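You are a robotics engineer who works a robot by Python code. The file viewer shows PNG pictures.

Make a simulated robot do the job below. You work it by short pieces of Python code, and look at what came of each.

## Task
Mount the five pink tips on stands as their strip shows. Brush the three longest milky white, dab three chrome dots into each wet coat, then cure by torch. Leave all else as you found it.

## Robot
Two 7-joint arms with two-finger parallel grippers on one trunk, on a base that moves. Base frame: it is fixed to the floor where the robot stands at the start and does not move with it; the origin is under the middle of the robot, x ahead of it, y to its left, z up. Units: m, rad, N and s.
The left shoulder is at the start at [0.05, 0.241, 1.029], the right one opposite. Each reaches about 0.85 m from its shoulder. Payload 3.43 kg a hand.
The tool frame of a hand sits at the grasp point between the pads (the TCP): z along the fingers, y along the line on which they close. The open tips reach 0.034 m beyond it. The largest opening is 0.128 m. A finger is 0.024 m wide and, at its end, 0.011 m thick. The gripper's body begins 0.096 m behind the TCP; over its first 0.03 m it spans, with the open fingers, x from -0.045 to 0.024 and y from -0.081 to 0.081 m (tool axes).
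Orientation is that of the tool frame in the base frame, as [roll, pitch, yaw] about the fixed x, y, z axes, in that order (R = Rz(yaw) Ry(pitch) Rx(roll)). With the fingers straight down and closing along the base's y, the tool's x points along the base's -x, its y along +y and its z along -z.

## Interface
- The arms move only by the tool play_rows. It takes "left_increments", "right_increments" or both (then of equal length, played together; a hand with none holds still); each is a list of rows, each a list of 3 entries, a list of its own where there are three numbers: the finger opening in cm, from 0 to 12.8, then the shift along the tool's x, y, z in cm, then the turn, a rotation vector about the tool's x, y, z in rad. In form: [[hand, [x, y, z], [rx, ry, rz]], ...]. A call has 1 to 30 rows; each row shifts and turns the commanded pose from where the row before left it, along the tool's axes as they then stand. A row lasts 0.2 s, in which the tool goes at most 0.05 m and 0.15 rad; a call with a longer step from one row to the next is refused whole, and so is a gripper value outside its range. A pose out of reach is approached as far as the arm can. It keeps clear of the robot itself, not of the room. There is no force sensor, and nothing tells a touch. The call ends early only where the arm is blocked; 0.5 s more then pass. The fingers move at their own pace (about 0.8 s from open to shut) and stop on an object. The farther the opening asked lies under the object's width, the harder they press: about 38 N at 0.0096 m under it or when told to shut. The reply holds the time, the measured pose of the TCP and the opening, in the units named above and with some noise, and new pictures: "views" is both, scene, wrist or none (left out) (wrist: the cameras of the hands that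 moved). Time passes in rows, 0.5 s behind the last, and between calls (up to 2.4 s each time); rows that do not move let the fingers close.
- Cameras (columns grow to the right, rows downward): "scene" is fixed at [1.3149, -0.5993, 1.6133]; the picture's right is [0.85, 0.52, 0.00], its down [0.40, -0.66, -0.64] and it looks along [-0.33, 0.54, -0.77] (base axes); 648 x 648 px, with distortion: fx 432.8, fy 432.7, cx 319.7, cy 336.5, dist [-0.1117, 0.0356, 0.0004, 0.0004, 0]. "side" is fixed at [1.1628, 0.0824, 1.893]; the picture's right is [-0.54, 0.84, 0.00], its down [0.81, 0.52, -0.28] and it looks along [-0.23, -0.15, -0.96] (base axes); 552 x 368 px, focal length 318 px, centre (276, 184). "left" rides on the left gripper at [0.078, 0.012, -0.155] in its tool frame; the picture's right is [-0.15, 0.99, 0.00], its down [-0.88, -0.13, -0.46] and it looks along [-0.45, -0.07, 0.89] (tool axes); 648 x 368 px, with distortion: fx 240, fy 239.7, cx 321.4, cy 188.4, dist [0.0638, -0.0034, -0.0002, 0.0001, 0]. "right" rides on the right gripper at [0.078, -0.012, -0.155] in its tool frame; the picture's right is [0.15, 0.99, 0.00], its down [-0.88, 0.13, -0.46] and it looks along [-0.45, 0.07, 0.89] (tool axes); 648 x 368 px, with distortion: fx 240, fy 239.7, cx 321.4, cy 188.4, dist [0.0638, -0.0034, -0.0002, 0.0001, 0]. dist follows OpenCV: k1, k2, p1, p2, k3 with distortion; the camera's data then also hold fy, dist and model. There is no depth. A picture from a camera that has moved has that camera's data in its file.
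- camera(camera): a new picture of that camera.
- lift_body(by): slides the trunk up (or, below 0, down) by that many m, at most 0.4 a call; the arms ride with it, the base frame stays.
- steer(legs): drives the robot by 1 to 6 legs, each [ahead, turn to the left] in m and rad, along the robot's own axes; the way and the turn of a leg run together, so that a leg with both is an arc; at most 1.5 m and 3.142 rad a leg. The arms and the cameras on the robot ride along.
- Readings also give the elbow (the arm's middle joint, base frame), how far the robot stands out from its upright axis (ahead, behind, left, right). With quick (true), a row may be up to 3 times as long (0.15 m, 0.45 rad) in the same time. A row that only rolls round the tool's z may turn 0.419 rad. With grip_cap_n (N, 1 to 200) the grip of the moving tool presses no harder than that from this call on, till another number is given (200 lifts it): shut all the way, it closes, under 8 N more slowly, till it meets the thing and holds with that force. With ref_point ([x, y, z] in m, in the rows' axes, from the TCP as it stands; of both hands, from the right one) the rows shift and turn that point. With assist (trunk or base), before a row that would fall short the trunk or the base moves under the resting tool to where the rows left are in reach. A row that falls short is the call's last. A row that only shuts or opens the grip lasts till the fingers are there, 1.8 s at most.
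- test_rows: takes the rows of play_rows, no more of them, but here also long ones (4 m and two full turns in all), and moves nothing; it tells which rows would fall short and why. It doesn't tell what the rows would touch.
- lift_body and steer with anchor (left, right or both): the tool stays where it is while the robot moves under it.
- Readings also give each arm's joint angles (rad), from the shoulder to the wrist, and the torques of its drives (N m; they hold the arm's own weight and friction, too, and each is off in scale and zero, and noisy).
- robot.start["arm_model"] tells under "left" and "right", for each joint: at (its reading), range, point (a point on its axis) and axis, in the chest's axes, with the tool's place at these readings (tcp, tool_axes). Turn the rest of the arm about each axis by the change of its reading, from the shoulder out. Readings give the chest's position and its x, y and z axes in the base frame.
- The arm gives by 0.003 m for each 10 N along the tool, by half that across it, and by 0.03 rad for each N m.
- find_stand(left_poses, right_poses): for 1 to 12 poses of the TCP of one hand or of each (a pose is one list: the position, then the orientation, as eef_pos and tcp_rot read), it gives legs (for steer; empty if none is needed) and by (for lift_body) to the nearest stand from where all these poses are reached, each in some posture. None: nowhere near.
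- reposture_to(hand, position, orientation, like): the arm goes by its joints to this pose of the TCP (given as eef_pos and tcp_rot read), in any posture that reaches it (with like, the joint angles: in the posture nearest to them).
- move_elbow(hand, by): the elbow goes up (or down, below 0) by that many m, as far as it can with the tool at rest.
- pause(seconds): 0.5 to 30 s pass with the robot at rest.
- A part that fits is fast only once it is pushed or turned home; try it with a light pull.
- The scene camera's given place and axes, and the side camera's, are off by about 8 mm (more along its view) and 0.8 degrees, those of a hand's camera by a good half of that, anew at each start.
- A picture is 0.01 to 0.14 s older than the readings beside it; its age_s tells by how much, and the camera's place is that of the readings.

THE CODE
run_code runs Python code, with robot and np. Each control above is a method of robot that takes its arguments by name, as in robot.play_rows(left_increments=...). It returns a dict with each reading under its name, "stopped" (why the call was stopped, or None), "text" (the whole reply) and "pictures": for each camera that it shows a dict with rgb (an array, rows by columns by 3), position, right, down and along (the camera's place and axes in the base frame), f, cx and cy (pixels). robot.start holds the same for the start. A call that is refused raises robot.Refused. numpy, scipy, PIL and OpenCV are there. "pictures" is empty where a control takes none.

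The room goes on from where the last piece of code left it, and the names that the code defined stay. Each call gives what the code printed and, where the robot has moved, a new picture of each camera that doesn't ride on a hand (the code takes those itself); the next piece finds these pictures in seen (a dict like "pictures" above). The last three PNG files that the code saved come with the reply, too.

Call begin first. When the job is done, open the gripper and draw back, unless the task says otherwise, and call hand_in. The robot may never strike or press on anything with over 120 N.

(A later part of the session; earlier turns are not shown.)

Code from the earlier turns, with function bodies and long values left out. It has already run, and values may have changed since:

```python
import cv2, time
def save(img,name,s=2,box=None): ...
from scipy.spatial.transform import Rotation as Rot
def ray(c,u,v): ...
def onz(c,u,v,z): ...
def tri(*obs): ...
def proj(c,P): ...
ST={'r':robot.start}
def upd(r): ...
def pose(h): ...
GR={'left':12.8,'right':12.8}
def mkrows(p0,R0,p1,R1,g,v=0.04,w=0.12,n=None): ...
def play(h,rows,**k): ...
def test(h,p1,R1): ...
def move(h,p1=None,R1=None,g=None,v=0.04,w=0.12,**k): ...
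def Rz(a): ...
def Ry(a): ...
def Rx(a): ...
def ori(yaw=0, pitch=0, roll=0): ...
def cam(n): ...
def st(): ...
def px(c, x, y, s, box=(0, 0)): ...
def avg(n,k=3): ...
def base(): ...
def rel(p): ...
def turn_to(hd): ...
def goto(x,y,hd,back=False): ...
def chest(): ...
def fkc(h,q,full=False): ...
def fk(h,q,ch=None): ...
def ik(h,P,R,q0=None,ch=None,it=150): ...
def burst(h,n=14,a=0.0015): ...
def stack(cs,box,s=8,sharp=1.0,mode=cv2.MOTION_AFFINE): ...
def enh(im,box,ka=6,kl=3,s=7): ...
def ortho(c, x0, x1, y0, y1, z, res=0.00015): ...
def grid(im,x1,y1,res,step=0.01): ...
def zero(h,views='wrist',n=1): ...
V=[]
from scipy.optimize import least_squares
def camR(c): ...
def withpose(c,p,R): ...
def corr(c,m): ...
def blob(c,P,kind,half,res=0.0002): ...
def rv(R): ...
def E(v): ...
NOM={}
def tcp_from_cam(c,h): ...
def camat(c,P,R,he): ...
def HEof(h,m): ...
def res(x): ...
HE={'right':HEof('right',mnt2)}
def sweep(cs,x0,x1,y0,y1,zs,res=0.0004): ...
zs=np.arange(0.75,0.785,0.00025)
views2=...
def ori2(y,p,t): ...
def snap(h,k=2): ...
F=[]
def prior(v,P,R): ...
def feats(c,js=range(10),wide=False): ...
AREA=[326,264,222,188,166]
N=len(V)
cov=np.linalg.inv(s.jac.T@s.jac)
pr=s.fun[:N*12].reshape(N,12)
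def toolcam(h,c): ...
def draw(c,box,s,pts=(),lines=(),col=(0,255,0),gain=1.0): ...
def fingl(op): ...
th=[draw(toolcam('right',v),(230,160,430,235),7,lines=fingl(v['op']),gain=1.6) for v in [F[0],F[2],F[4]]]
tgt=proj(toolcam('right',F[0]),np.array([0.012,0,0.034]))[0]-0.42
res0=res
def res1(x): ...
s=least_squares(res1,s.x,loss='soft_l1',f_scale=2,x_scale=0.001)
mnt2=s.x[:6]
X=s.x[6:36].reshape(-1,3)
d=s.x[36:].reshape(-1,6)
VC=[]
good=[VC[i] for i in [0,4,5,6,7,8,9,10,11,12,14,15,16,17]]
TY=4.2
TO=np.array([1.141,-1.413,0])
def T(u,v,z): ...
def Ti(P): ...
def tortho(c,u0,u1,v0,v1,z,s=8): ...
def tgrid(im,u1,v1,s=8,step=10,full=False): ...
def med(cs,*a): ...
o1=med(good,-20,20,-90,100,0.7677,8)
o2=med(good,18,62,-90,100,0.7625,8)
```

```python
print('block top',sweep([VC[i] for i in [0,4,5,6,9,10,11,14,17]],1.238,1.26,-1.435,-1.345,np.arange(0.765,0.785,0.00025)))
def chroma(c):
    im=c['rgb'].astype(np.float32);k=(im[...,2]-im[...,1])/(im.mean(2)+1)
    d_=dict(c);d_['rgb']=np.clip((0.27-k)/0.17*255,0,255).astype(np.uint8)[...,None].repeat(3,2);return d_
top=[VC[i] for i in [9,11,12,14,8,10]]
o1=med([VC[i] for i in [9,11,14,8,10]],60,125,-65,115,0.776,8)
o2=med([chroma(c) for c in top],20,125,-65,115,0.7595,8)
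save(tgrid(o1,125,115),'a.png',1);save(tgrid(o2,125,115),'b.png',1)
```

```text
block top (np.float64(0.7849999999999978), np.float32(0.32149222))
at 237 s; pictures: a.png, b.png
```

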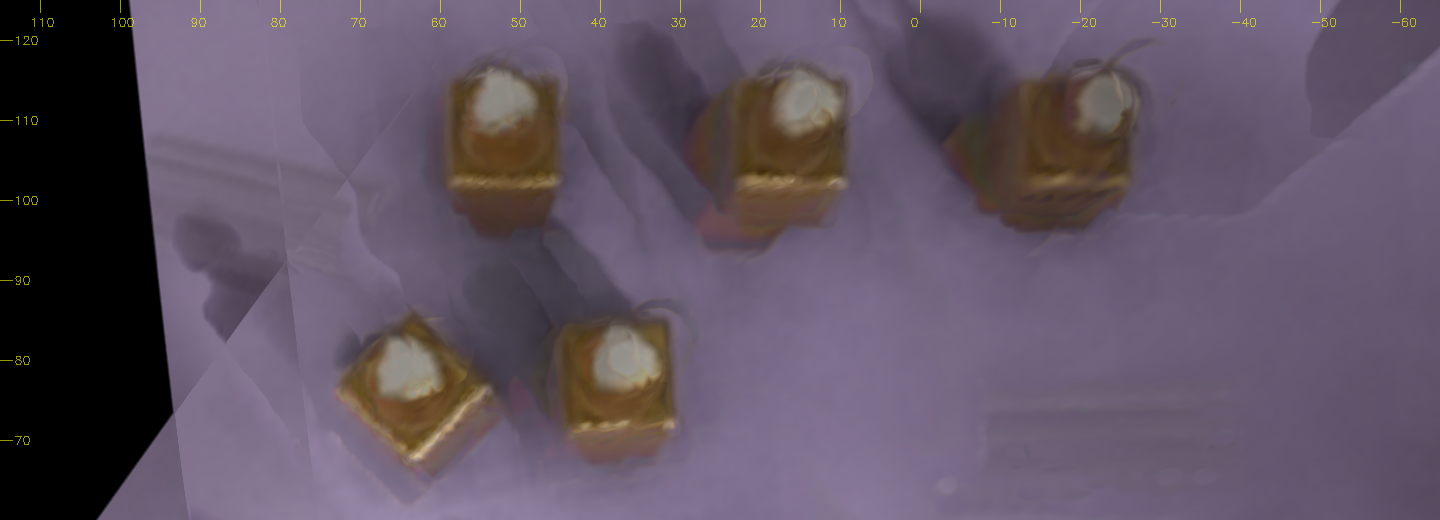

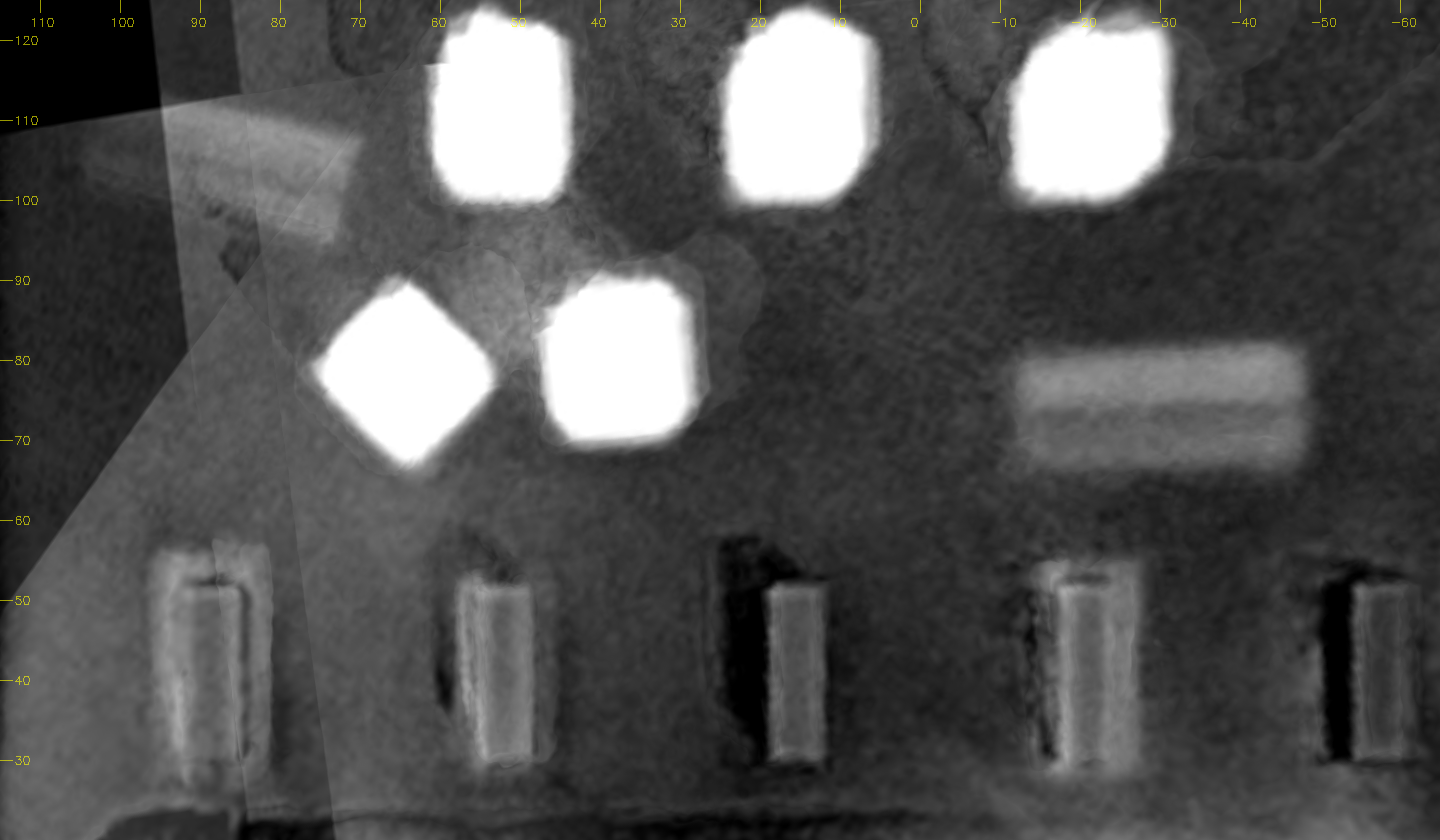

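```python
EST={h:pose(h) for h in ['left','right']}
def fused(h,r=None):
    r=r or ST['r'];P=np.array(r[h+'_eef_pos']);R=Rot.from_euler('xyz',r[h+'_tcp_rot']).as_matrix()
    pf,Rf,_,_=fk(h,r[h+'_joint angles'],(np.array(r['chest position']),np.array(r['chest axes']).T))
    return 0.6*P+0.4*pf,R
def mv(h,p1=None,R1=None,g=None,v=0.03,w=0.12,gain=0.3,hold=0,**k):
    p0,R0=EST[h]
    p1=p0 if p1 is None else np.array(p1,float);R1=R0 if R1 is None else R1
    if g is not None: GR[h]=g
    rows=mkrows(p0,R0,p1,R1,GR[h],v,w)+[[GR[h],[0,0,0],[0,0,0]]]*hold
    r=play(h,rows,**k);pm,Rm=fused(h);e=pm-p1;er=rv(R1.T@Rm)
    if np.linalg.norm(e)>0.003 or np.linalg.norm(er)>0.015 or r.get('stopped'):
        print('  off target',h,(e*1000).round(1),er.round(3),r['text'][:200] if 'short' in r['text'] else '');EST[h]=(pm,Rm)
    else: EST[h]=(p1+gain*e,R1@E(gain*er))
    return r
def grip(h,g,n=1,**k):
    GR[h]=g;r=upd(robot.play_rows(**{h+'_increments':[[g,[0,0,0],[0,0,0]]]*n},views='none',**k));return r[h+'_opening']
ACT=list(range(10))
def loc(c,js=None,useest=True,verbose=False):
    h=c['h'];P0,R0=tcp_from_cam(c,h);P0=(P0+c['P'])/2
    pf,Rf,_,_=fk(h,c['q'],(c['ch'],c['cha']));x=np.zeros(6);js=ACT if js is None else js
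    for it in range(2):
        cc=camat(c,P0+x[:3],R0@E(x[3:]),HE[h]);ob=feats(cc,js)
        def f(x):
            P=P0+x[:3];R=R0@E(x[3:]);cc=camat(c,P,R,HE[h]);o=[prior(c,P,R),(P-pf)/0.001]
            if useest:o+=[(P-EST[h][0])/0.001,rv(R.T@EST[h][1])/0.003]
            return np.concatenate(o+[(proj(cc,X[j])-uv)/(0.15 if j<5 else 0.35) for j,uv,a in ob])
        s=least_squares(f,x,loss='soft_l1',f_scale=2,x_scale=0.001);x=s.x
    P=P0+x[:3];R=R0@E(x[3:]);cc=camat(c,P,R,HE[h]);cc['Pt']=P;cc['Rt']=R;cc['nf']=[o[0] for o in ob]
    if verbose: print('loc',Ti(P).round(4),'est diff',((P-EST[h][0])*1000).round(2),'feat',cc['nf'],'rms',np.sqrt((s.fun**2).mean()).round(2))
    return cc
def look(h,js=None,k=2,verbose=True,useest=True):
    c=loc(snap(h,k),js,useest,verbose);EST[h]=(c['Pt'],c['Rt']);return c
def servo(h,P,R,js=None,tol=0.0003,n=4,verbose=False):
    for i in range(n):
        mv(h,P,R,gain=0 if i else 0.3);c=look(h,js,verbose=verbose)
        e=c['Pt']-P;er=rv(R.T@c['Rt'])
        if np.abs(e).max()<tol and np.abs(er).max()<0.004:break
    print('servo',i+1,'err mm',(Rz(-TY)@e*1000).round(2),er.round(3),c['nf']);return c
def show(c,name='a.png',box=(220,130,420,300),s=6,**k): save(draw(c,box,s,**k),name,1)
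def sq(u,v,z,a,rot=0):
    return [T(u+a*(np.cos(np.radians(rot))*i-np.sin(np.radians(rot))*j),v+a*(np.sin(np.radians(rot))*i+np.cos(np.radians(rot))*j),z) for i,j in[(1,1),(1,-1),(-1,-1),(-1,1),(1,1)]]
R4=ori(TY)
EST['right']=fused('right')
mv('right',T(109,-20,0.87),R4,g=2.6)
c=servo('right',T(109,-20,0.83),R4,verbose=True)
show(c,lines=[sq(109,-20.1,0.776,7),sq(109,-20.1,0.7565,7),sq(108.9,16,0.776,7),sq(108.9,16,0.7565,7)],gain=1.4)
```

```text
loc [108.7234 -19.342    0.8304] est diff [-0.27  0.25  0.26] feat [5, 6, 7, 8, 9] rms 0.49
loc [109.1842 -20.1589   0.8304] est diff [ 0.2  -0.14  0.36] feat [5, 6, 7, 8, 9] rms 0.52
loc [108.7349 -19.7644   0.829 ] est diff [-0.28  0.22 -0.97] feat [5, 6, 7, 8, 9] rms 0.68
loc [108.8719 -19.4945   0.8298] est diff [-0.16  0.49 -0.21] feat [5, 6, 7, 8, 9] rms 0.52
servo 4 err mm [-0.13  0.51 -0.21] [ 0.001 -0.001 -0.   ] [5, 6, 7, 8, 9]
at 244 s; pictures: scene, side, a.png
```

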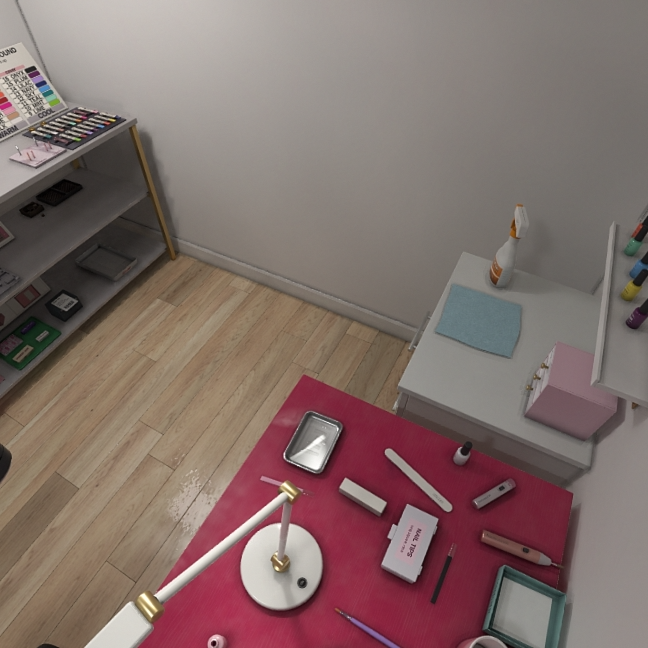

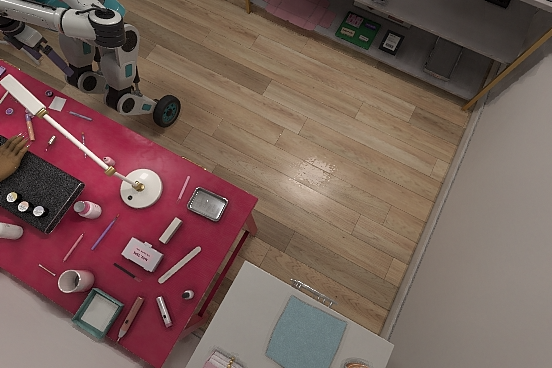

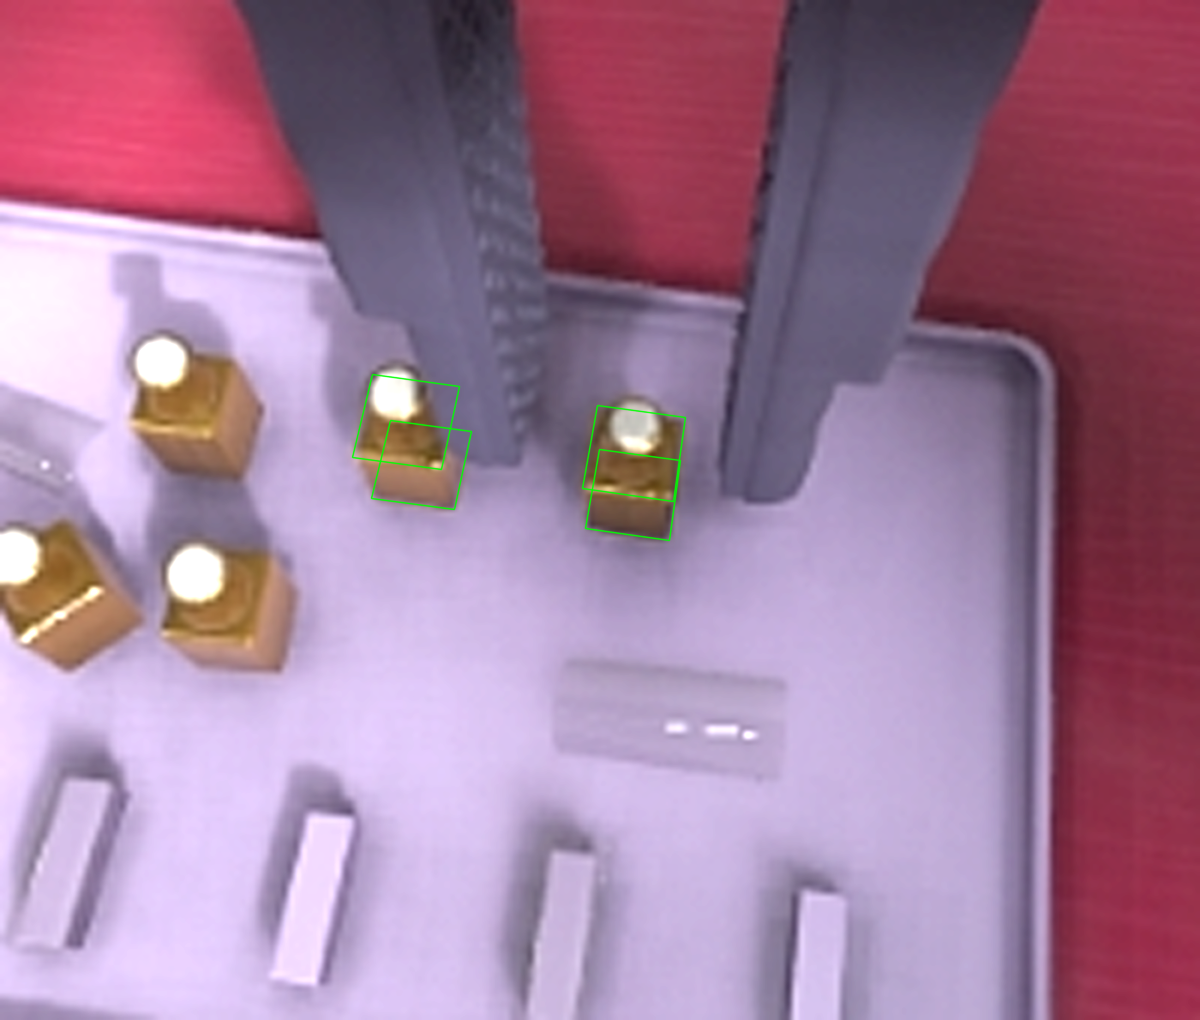

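```python
mv('right',T(109,-20.1,0.801),R4,g=2.2,v=0.012,gain=0)
c0=look('right')
print(grip('right',0,grip_cap_n=12))
c1=look('right',[5,6,8,9])
mv('right',T(109,-20.1,0.84),R4,v=0.015,gain=0)
c2=look('right',[5,6,8,9]);print(c2['op'])
def held(c,zb,u=0):
    P,R=c['Pt'],c['Rt'];return [[P+R@np.array([u+i*0.007,j*0.007,z]) for i,j in[(1,1),(1,-1),(-1,-1),(-1,1),(1,1)]] for z in (zb,zb-0.0195)]
save(np.hstack([draw(c,(285,170,365,250),6,lines=held(c,0.0445),gain=1.5) for c in(c0,c1,c2)]),'a.png',1)
```

```text
loc [108.1436 -19.7177   0.8019] est diff [-0.88  0.32  0.89] feat [5, 7, 8, 9] rms 0.69
0.0135
loc [108.0906 -19.8052   0.802 ] est diff [-0.05 -0.09  0.06] feat [5, 6, 8, 9] rms 0.61
loc [109.1516 -20.2966   0.8388] est diff [ 0.17 -0.19 -1.17] feat [5, 6, 8, 9] rms 0.79
0.0135
at 249 s; pictures: scene, side, a.png
```

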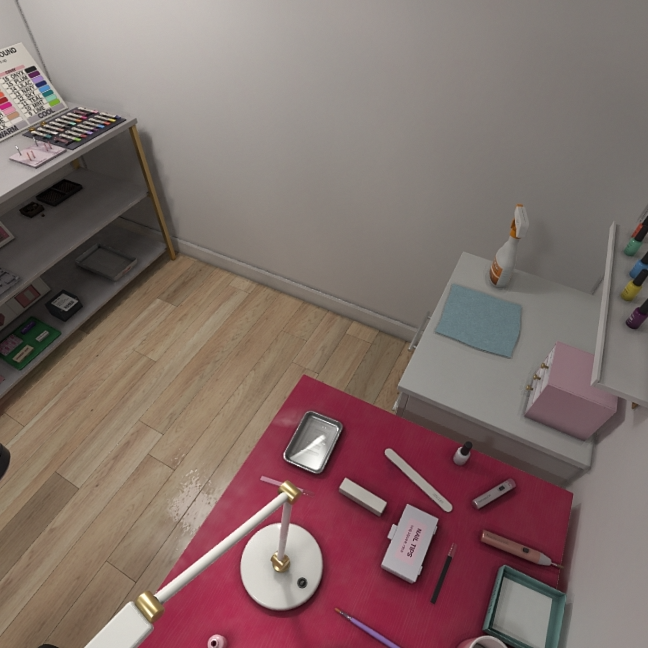

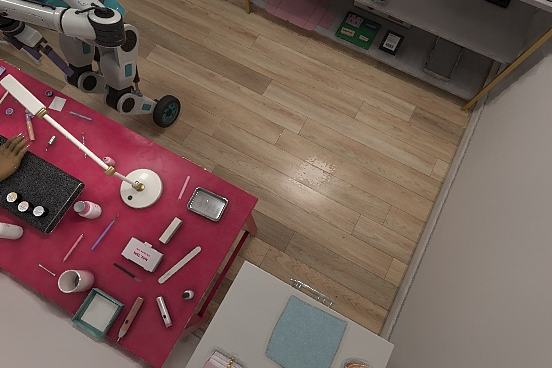

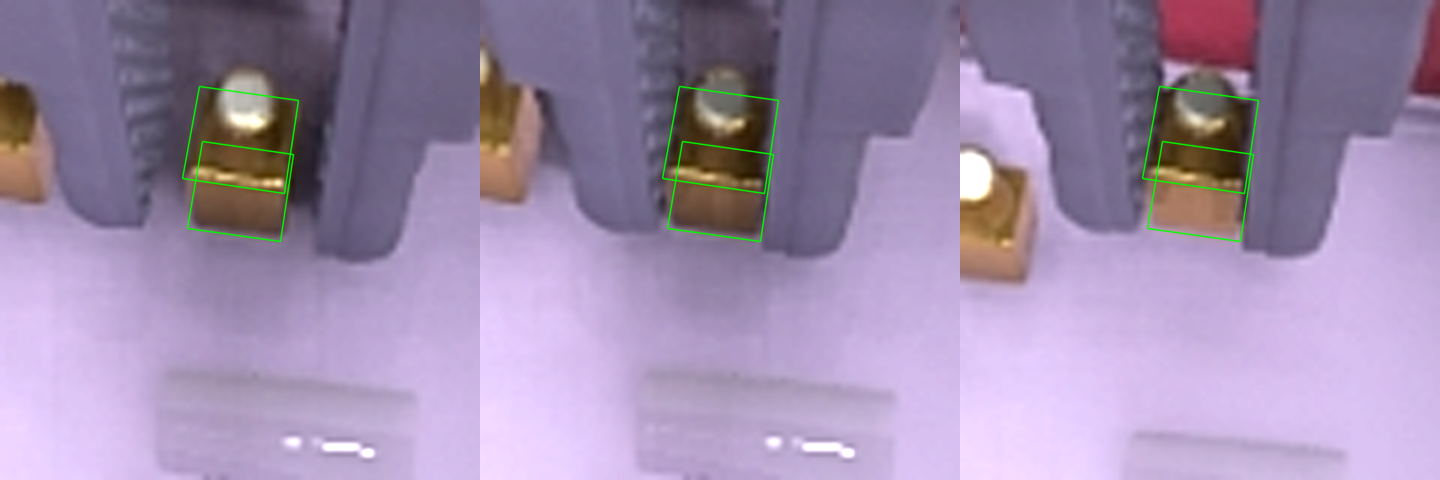

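```python
ACT=[0,1,2,3,4,5,6,8,9]
off=np.array([109.05-108.1,0]);zb=0.802-0.7565
mv('right',T(0.2-off[0],-60,0.84),R4)
mv('right',T(0.2-off[0],-60,0.7677+zb+0.006),R4,v=0.01)
c=look('right')
c=servo('right',T(0.3-off[0],-60,0.7677+zb+0.002),R4,verbose=True)
save(draw(c,(270,170,380,270),10,lines=held(c,zb,-off[0]/1000)[:1]+[sq(0.3,-60,0.7677,7.5),sq(0.3,-30,0.7677,7.5)],gain=1.3),'a.png',1)
```

```text
loc [ -0.6875 -60.2857   0.8189] est diff [ 0.18 -0.22 -0.31] feat [0, 1, 2, 3, 8, 9] rms 0.9
loc [ -0.541  -60.2508   0.8146] est diff [ 0.15 -0.11 -0.14] feat [0, 1, 2, 3, 8, 9] rms 0.75
loc [ -1.5559 -59.6107   0.8161] est diff [-0.93  0.32  0.91] feat [0, 1, 2, 3, 8, 9] rms 0.61
loc [  0.2887 -60.2868   0.8148] est diff [ 0.96 -0.22 -0.42] feat [0, 1, 2, 3, 8, 9] rms 0.82
loc [ -0.1133 -60.2269   0.8149] est diff [ 0.55 -0.19 -0.29] feat [0, 1, 2, 3, 8, 9] rms 0.71
servo 4 err mm [ 0.54 -0.23 -0.29] [ 0.002 -0.007  0.001] [0, 1, 2, 3, 8, 9]
at 256 s; pictures: scene, side, a.png
```

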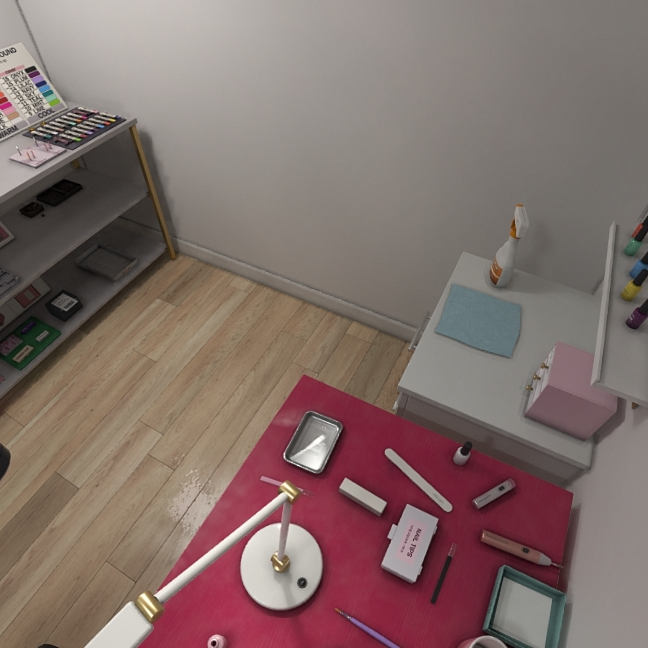

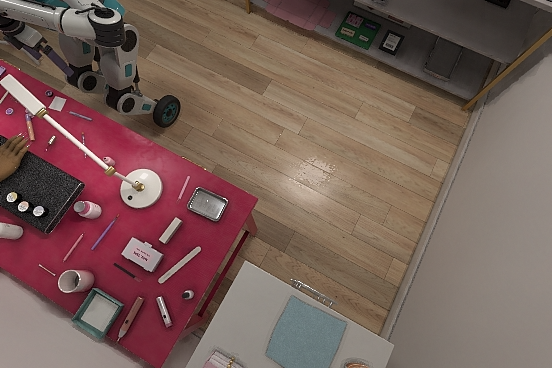

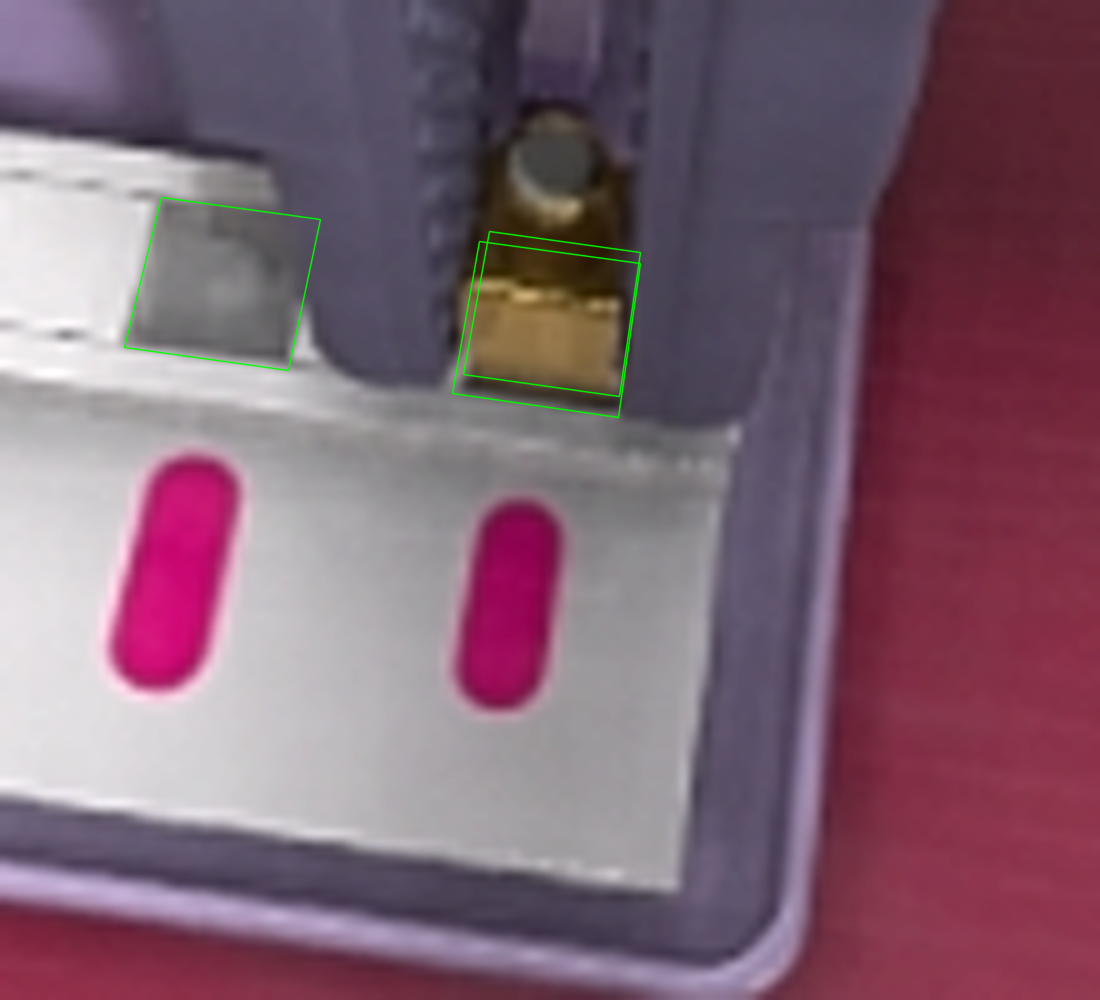

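```python
def step(h,dP,n=1,**k):
    P,R=EST[h];dP=np.array(dP,float);rows=[[GR[h],(R.T@dP*100/n).tolist(),[0,0,0]]]*n
    r=play(h,rows,**k);EST[h]=(P+dP,R);return r
def Td(u,v,z): return Rz(TY)@np.array([u,v,0])/1000+np.array([0,0,z/1000])
def bottom(c): return Ti(c['Pt']+c['Rt']@np.array([-off[0]/1000,0,zb]))
ims=[]
for dz in [(-0.4,0.2,-2),(0,0,-2),(0,0,-2)]:
    step('right',Td(*dz),2);c=look('right');print(bottom(c),c['tq'])
    ims.append(draw(c,(290,170,360,240),7,lines=held(c,zb,-off[0]/1000)[:1],gain=1.3))
save(np.hstack(ims),'a.png',1)
```

```text
loc [ -0.5723 -59.5133   0.8129] est diff [-0.1   0.51 -0.03] feat [0, 1, 2, 3, 9] rms 0.67
[  0.6134 -59.6008   0.7674] [ 9.79 -0.89  5.77  0.18  0.11 -0.09  0.05]
loc [ -0.3778 -59.3001   0.8112] est diff [0.18 0.23 0.37] feat [0, 1, 2, 3, 9] rms 0.68
[  0.8243 -59.351    0.7658] [ 9.44 -0.99  5.87  0.38  0.02 -0.04  0.1 ]
loc [ -0.5773 -59.312    0.8091] est diff [-0.2  -0.03 -0.17] feat [0, 1, 2, 3] rms 0.6
[  0.6743 -59.4173   0.7636] [ 9.45 -0.49  5.81  0.24  0.09 -0.02  0.09]
at 259 s; pictures: scene, side, a.png
```

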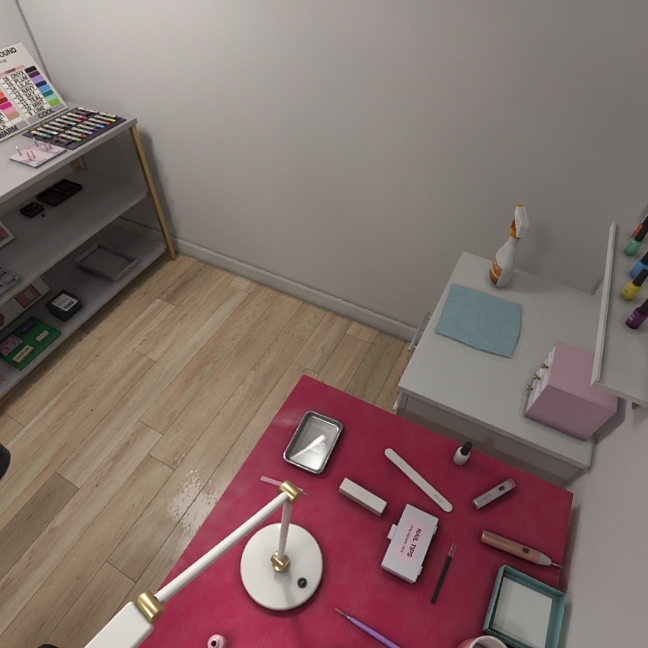

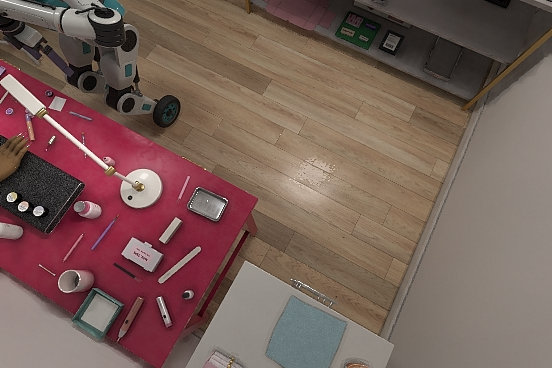

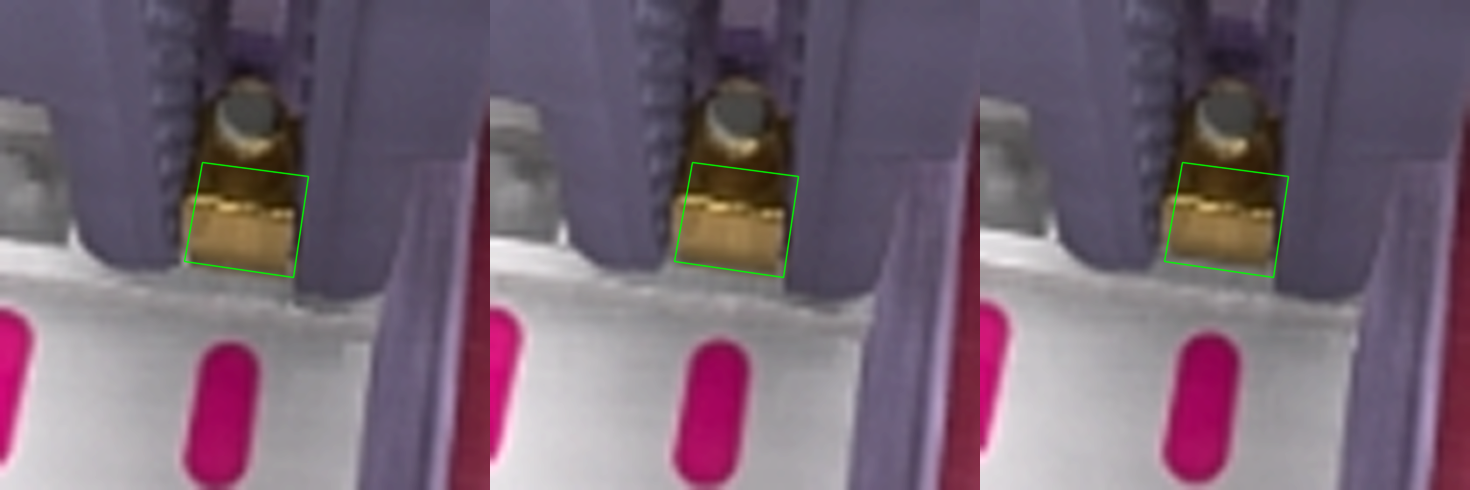

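```python
ims=[]
for dz in [(0,-0.3,-2.5),(0,0,-1.5),(0,0,-1.5)]:
    step('right',Td(*dz),2);c=look('right');print(bottom(c),c['tq'])
    ims.append(draw(c,(290,170,360,240),7,lines=held(c,zb,-off[0]/1000)[:1],gain=1.3))
save(np.hstack(ims),'a.png',1)
```

```text
loc [ -1.1565 -59.9673   0.8065] est diff [-0.55 -0.4  -0.1 ] feat [0, 1, 2, 3] rms 0.47
[  0.0976 -60.089    0.761 ] [ 9.12 -0.61  5.27  0.5   0.27 -0.01  0.03]
loc [ -1.0791 -59.8536   0.8063] est diff [0.07 0.12 1.29] feat [0, 1, 2, 3] rms 0.56
[  0.1577 -59.9803   0.7608] [ 8.05 -1.5   4.61  0.15  0.12 -0.22  0.05]
loc [ -1.0523 -59.7924   0.8063] est diff [0.02 0.06 1.5 ] feat [0, 1, 2, 3] rms 0.57
[  0.1837 -59.9151   0.7608] [ 8.17 -0.91  4.7   0.51  0.08 -0.18  0.06]
at 263 s; pictures: scene, side, a.png
```

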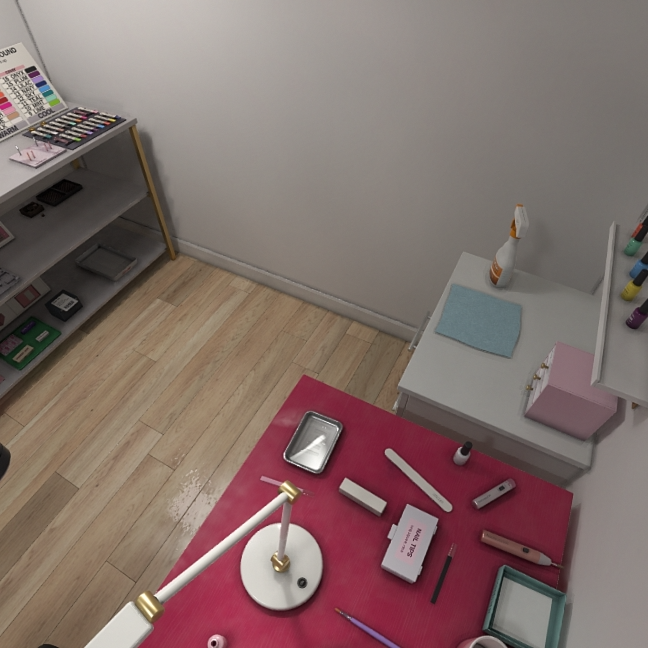

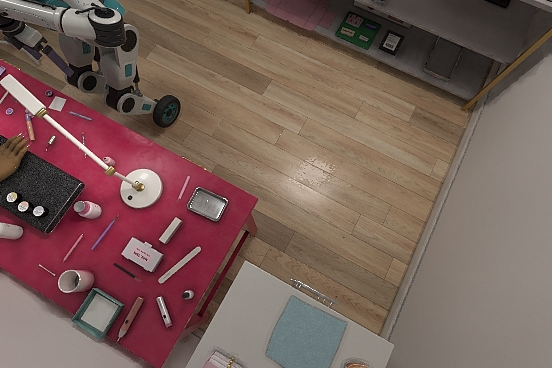

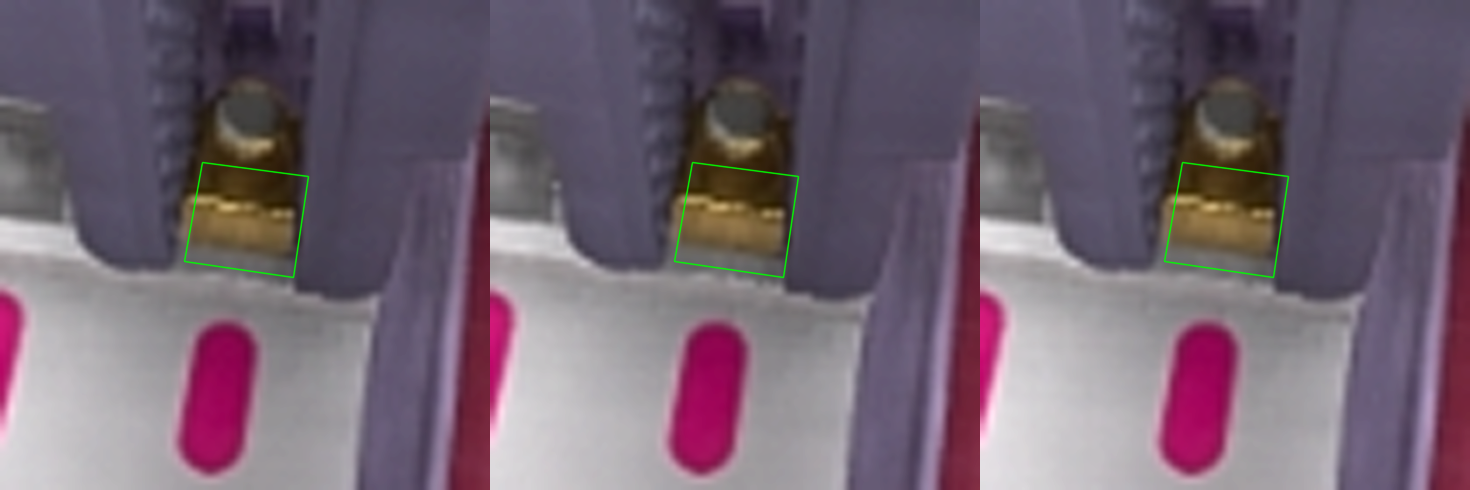

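```python
r=step('right',Td(0,0,-3.5),3);print(r['right_joint torques'],r['right_eef_pos'])
c=look('right');print(bottom(c),c['tq'])
ims=[draw(c,(290,170,360,240),7,lines=held(c,zb,-off[0]/1000)[:1],gain=1.3)]
step('right',Td(0,0,0.3))
print(grip('right',2.1))
c=look('right');ims.append(draw(c,(290,170,360,240),7,gain=1.3))
mv('right',T(0,-60,0.85),R4,v=0.015)
c=look('right');ims.append(draw(c,(290,150,360,220),7,lines=[sq(0.3,-60,0.7803,7)],gain=1.3))
save(np.hstack(ims),'a.png',1)
```

```text
[6.69, -1.66, 3.73, -0.13, -0.02, -0.45, 0.11] [1.1438, -1.4719, 0.8051]
loc [ -0.5868 -59.5272   0.8039] est diff [0.44 0.3  1.17] feat [0, 1, 2, 3] rms 0.62
[  0.7562 -59.6466   0.7584] [ 6.55 -0.55  3.65  0.22  0.09 -0.23  0.05]
0.0213
loc [ -1.6405 -59.5951   0.802 ] est diff [-1.05 -0.14 -2.23] feat [0, 1, 2, 3] rms 0.82
loc [  1.0471 -59.9005   0.8489] est diff [ 0.28 -0.04 -1.06] feat [0, 1, 2, 3, 5, 8, 9] rms 0.63
at 267 s; pictures: scene, side, a.png
```

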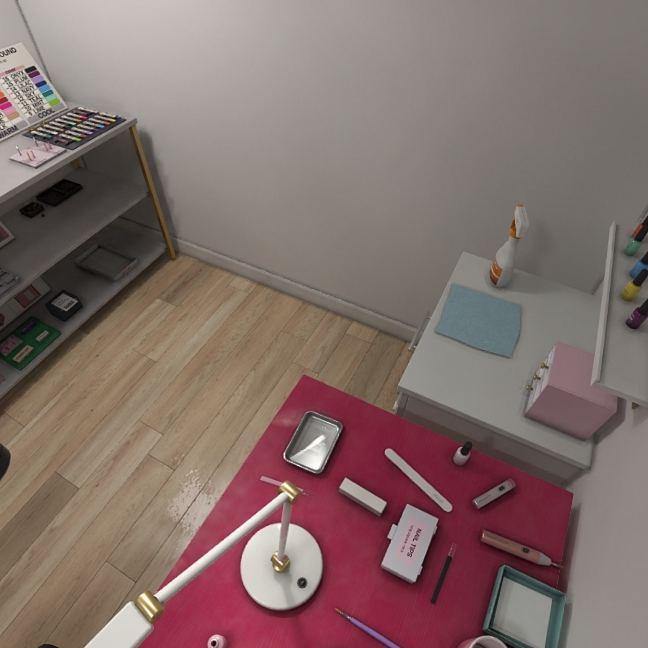

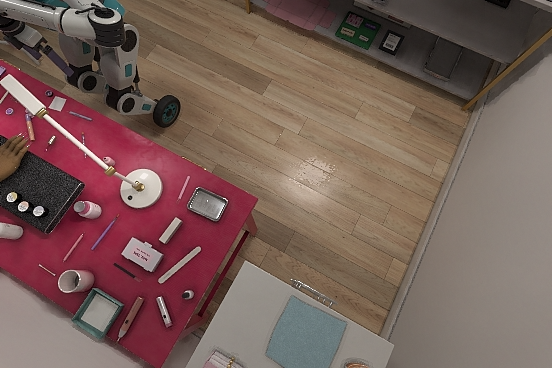

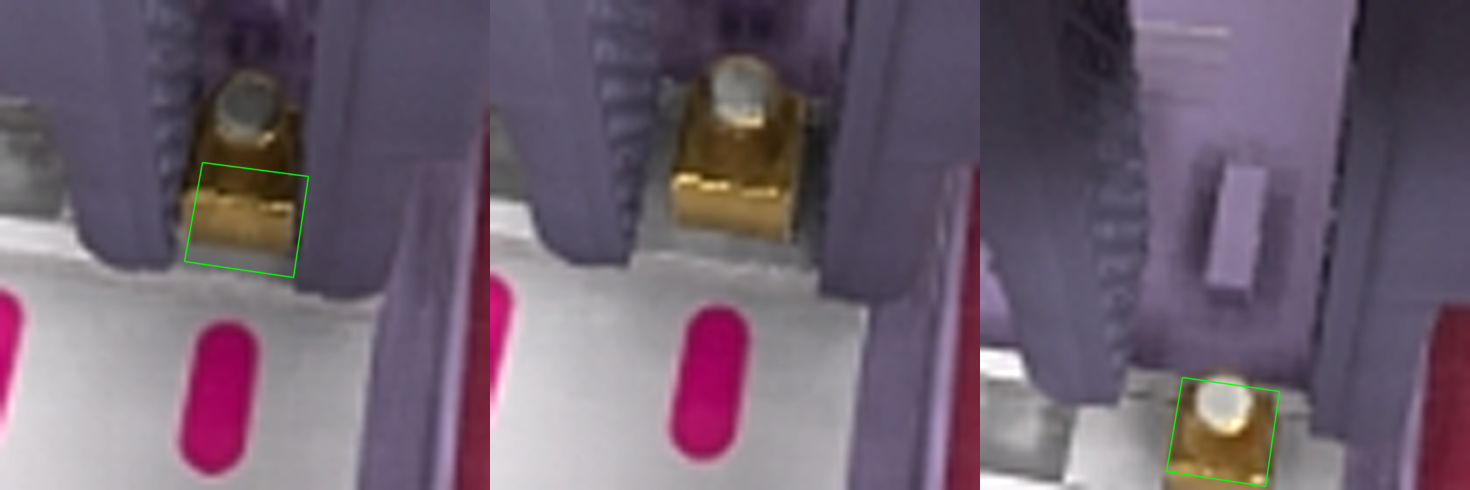

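```python
def pick_stand(j,yaw=0,op=2.2):
    global ACT
    u,v,_=Ti(X[j]);R=ori(TY+yaw)
    mv('right',np.r_[EST['right'][0][:2],0.85],None,g=op+0.3,v=0.02)
    mv('right',T(u,v,0.85),R)
    mv('right',T(u,v,0.83),R,v=0.01);c=look('right')
    mv('right',T(u,v,0.815),R,v=0.008,gain=0);c=look('right')
    mv('right',T(u,v,0.801),R,g=op,v=0.008,gain=0);c0=look('right')
    print('op',grip('right',0,grip_cap_n=14))
    ACT=[a for a in ACT if a!=j]
    c1=look('right')
    o=c1['Rt'].T@(T(u,v,0.7565)-(c0['Pt']+c1['Pt'])/2);o[1]=0
    mv('right',T(u,v,0.845),R,v=0.012,gain=0);c2=look('right');print('offset',o,c2['op'])
    return o,[draw(c,(290,170,360,240),5,lines=held(c,o[2],o[0])[:1],gain=1.4) for c in(c0,c1,c2)]
def place_stand(o,v,R=None):
    R=R4 if R is None else R
    bot=lambda c:Ti(c['Pt']+c['Rt']@o)
    tcp=lambda z:T(0.25+v*-0.003,v,z)-R@o
    mv('right',np.r_[tcp(0)[:2],0.845],R)
    mv('right',tcp(0.778),R,v=0.01);c=look('right')
    mv('right',tcp(0.772),R,v=0.004,gain=0);c=look('right')
    tg=Ti(T(0.25+v*-0.003,v,0.7700))
    for i in range(5):
        b=bot(c);e=tg-b;e[2]*=1000
        if i and abs(e[0])<0.4 and abs(e[1])<0.35:break
        step('right',Td(e[0]*0.8,e[1]*0.8,e[2] if i==0 else -0.15));c=look('right',verbose=False);print(' b',bot(c))
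    ims=[draw(c,(290,170,360,240),5,lines=held(c,o[2],o[0])[:1],gain=1.4)]
    z0=bot(c)[2];step('right',Td(0,0,(0.7645-z0)*1000),4);c=look('right',verbose=False);print(' in',bot(c),c['tq'])
    ims.append(draw(c,(290,170,360,240),5,lines=held(c,o[2],o[0])[:1],gain=1.4))
    return ims,bot(c)[2]
def seat(o,z0):
    P0=EST['right'][0].copy();d=(0.7608-z0)*1000
    step('right',Td(0,0,d-3),4);c=look('right',verbose=False);print(' seat',Ti(c['Pt']+c['Rt']@o),c['tq'])
    ims=[draw(c,(290,170,360,240),5,lines=held(c,o[2],o[0])[:1],gain=1.4)]
    step('right',Td(0,0,2.5));grip('right',2.1);EST['right']=(P0+Td(0,0,d-0.5),EST['right'][1])
    c=look('right',verbose=False);ims.append(draw(c,(290,170,360,240),5,gain=1.4))
    mv('right',np.r_[EST['right'][0][:2],0.85],None,v=0.015)
    return ims
o,im1=pick_stand(6)
im2,z0=place_stand(o,-30)
save(np.hstack(im1[1:]+im2),'a.png',1)
```

```text
loc [109.5534  15.191    0.8302] est diff [ 0.6  -0.5   0.24] feat [5, 6, 8, 9] rms 0.51
loc [109.3118  16.7226   0.8151] est diff [0.38 0.77 0.12] feat [5, 6, 8, 9] rms 0.73
loc [108.5803  16.4525   0.8018] est diff [-0.33  0.45  0.8 ] feat [6, 8, 9] rms 0.8
op 0.0131
loc [108.5019  16.3327   0.8015] est diff [-0.07 -0.13 -0.26] feat [5, 8, 9] rms 0.65
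loc [107.7881  15.4547   0.8453] est diff [-1.05 -0.6   0.28] feat [5, 8, 9] rms 0.62
offset [0.     0.     0.0452] 0.0131
loc [  0.1187 -29.5508   0.8234] est diff [-0.25  0.37  0.01] feat [0, 1, 2, 3, 8] rms 0.5
loc [  0.0578 -30.5532   0.8162] est diff [-0.24 -0.57 -1.  ] feat [0, 1, 2, 3] rms 0.67
 b [ -0.1165 -30.4693   0.7698]
 b [  0.8159 -29.2717   0.7699]
 b [  0.8648 -29.3088   0.7699]
 b [ -0.0628 -29.8498   0.7699]
 b [  0.4721 -30.7232   0.7698]
 in [  0.2629 -30.1561   0.7643] [10.12 -0.72  5.96  0.25  0.02 -0.01  0.1 ]
at 288 s; pictures: scene, side, a.png
```

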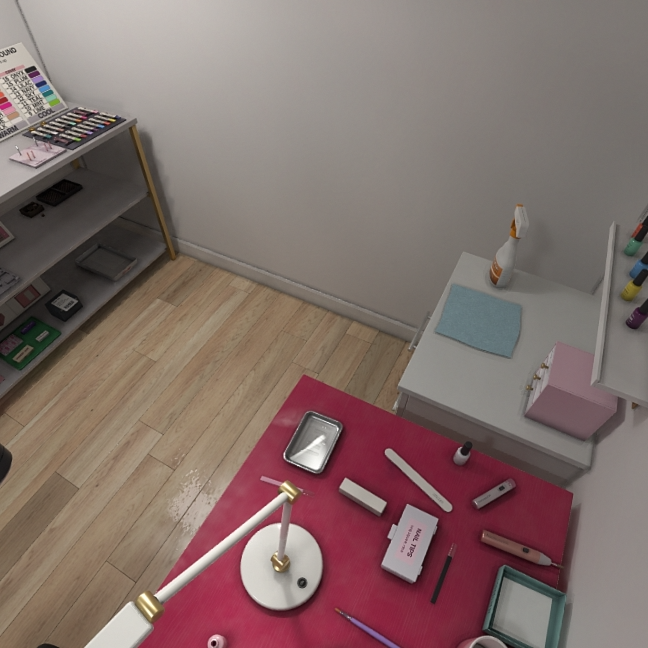

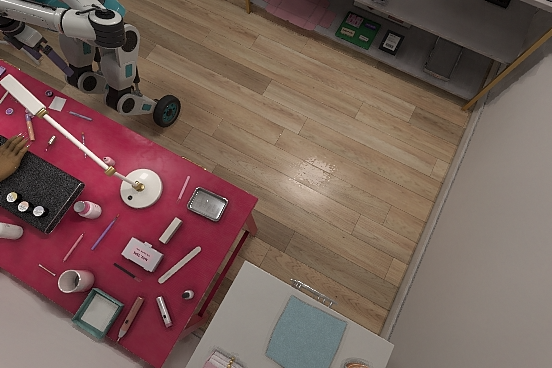

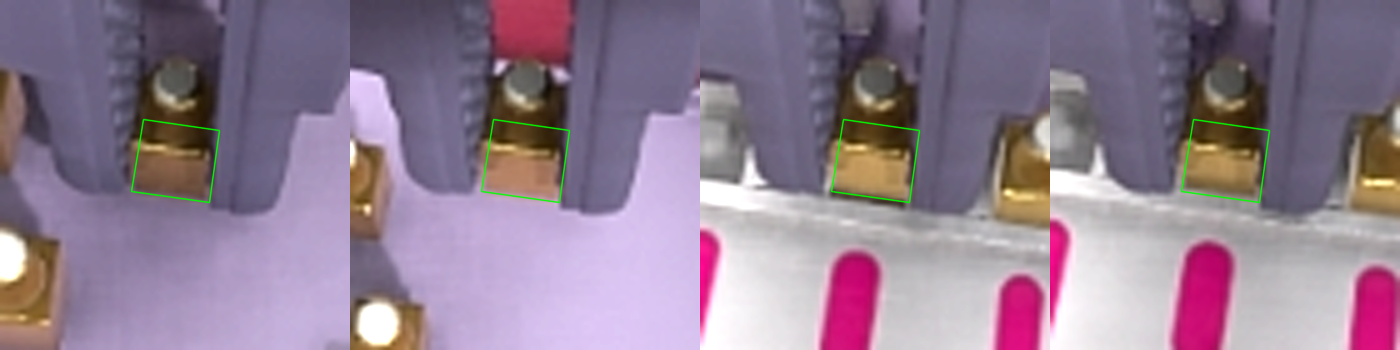

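```python
im0=seat(o,z0)
o,im1=pick_stand(5)
im2,z0=place_stand(o,0)
save(np.vstack([np.hstack(im0+im1[1:2]),np.hstack(im1[2:]+im2)]),'a.png',1)
```

```text
seat [  0.6685 -29.9611   0.7603] [ 8.73 -1.08  4.88 -0.04 -0.09 -0.25  0.1 ]
loc [109.1738  50.992    0.8305] est diff [ 0.29 -0.84  0.67] feat [5, 8, 9] rms 0.71
loc [109.1764  51.9516   0.815 ] est diff [ 0.32 -0.14 -0.05] feat [5, 8, 9] rms 0.75
loc [108.4779  52.766    0.8013] est diff [-0.44  0.62  0.33] feat [5, 8, 9] rms 0.54
op 0.0135
loc [108.4324  52.7712   0.8013] est diff [-0.05  0.   -0.01] feat [8, 9] rms 0.45
loc [110.2939  53.1847   0.8438] est diff [ 1.34  1.17 -1.18] feat [8, 9] rms 1.0
offset [-0.0006  0.      0.0448] 0.0135
loc [-1.2973 -0.1945  0.8222] est diff [-0.83 -0.24 -0.3 ] feat [0, 1, 2, 3] rms 0.71
loc [-0.8625 -0.1248  0.8175] est diff [-0.55 -0.17  0.63] feat [0, 1, 2, 3] rms 0.9
 b [0.5919 0.4025 0.7696]
 b [0.6265 0.4039 0.7695]
 b [-0.2431 -0.0775  0.7695]
 b [-0.2432 -0.0522  0.7695]
 b [-0.259  -0.0342  0.7695]
 in [ 0.6159 -0.2694  0.7648] [10.24  0.36  5.31 -0.09 -0.14  0.17  0.1 ]
at 313 s; pictures: scene, side, a.png
```

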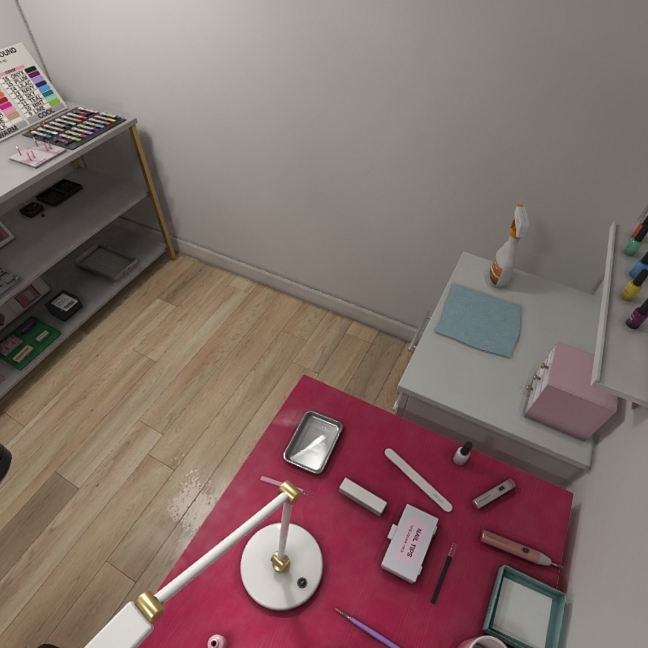

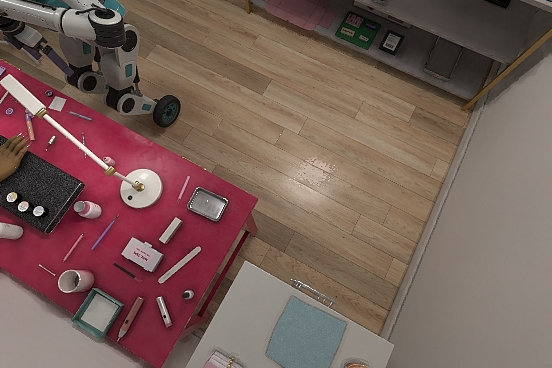

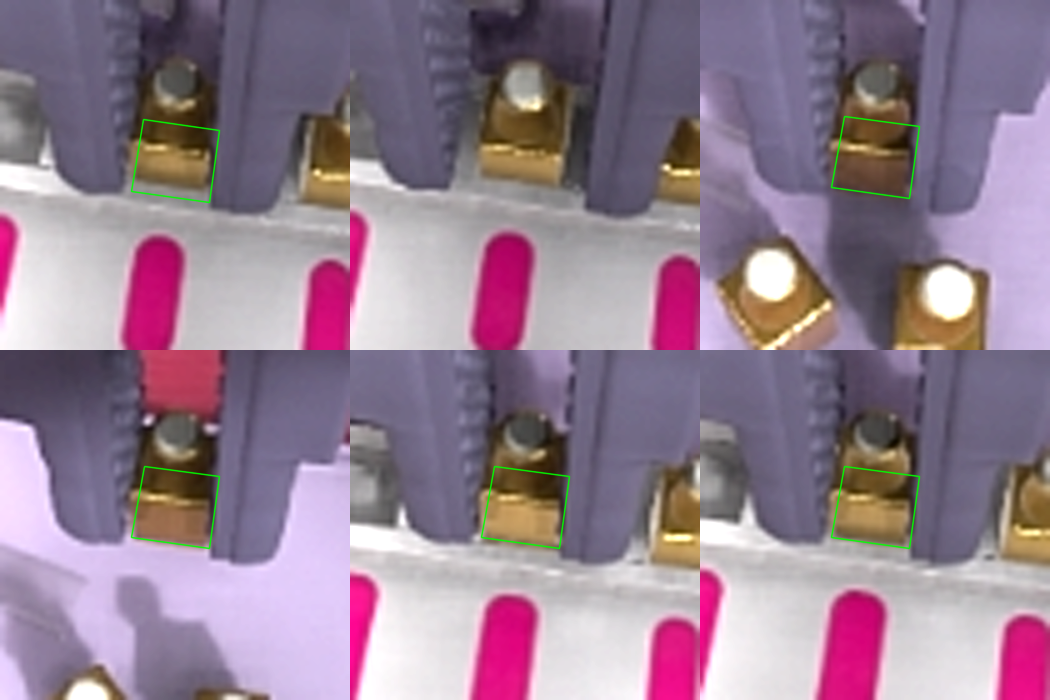

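```python
im0=seat(o,z0)
o,im1=pick_stand(9,yaw=-86)
im2,z0=place_stand(o,30)
save(np.vstack([np.hstack(im0+im1[0:1]),np.hstack(im1[2:]+im2)]),'a.png',1)
```

```text
seat [ 0.8413 -0.0757  0.7607] [ 8.21 -0.6   3.86 -0.38 -0.19 -0.35  0.08]
loc [77.4919 38.3798  0.8303] est diff [-0.71  0.64  0.36] feat [0, 1, 2, 3, 4, 8] rms 1.33
loc [78.3366 37.374   0.8151] est diff [ 0.38 -0.16  0.11] feat [0, 1, 2, 3, 8] rms 1.25
loc [78.5823 37.3846  0.8002] est diff [ 0.63 -0.13 -0.81] feat [0, 1, 2, 3, 8] rms 1.38
op 0.0132
loc [77.8967 37.7145  0.8006] est diff [-0.71  0.28  0.41] feat [0, 1, 2, 3, 8] rms 1.52
loc [78.1148 36.6851  0.8447] est diff [ 0.21 -0.86 -0.27] feat [0, 1, 2, 3, 4, 8] rms 1.22
offset [-0.      0.      0.0439] 0.0132
loc [-0.6928 30.7837  0.8211] est diff [-0.88  0.64 -0.39] feat [0, 1, 2, 3] rms 0.75
loc [ 0.2876 29.8019  0.8169] est diff [ 0.16 -0.19  1.05] feat [0, 1, 2, 3] rms 1.12
 b [ 0.3397 29.5552  0.7703]
 b [ 1.1398 30.0637  0.7704]
 b [-0.0176 30.4778  0.7703]
 b [ 0.0291 30.4359  0.7703]
 b [ 0.3617 29.9777  0.7707]
 in [ 2.1815 30.1642  0.7669] [ 6.87 -0.28  3.27  1.    0.71 -0.06  0.04]
at 340 s; pictures: scene, side, a.png
```

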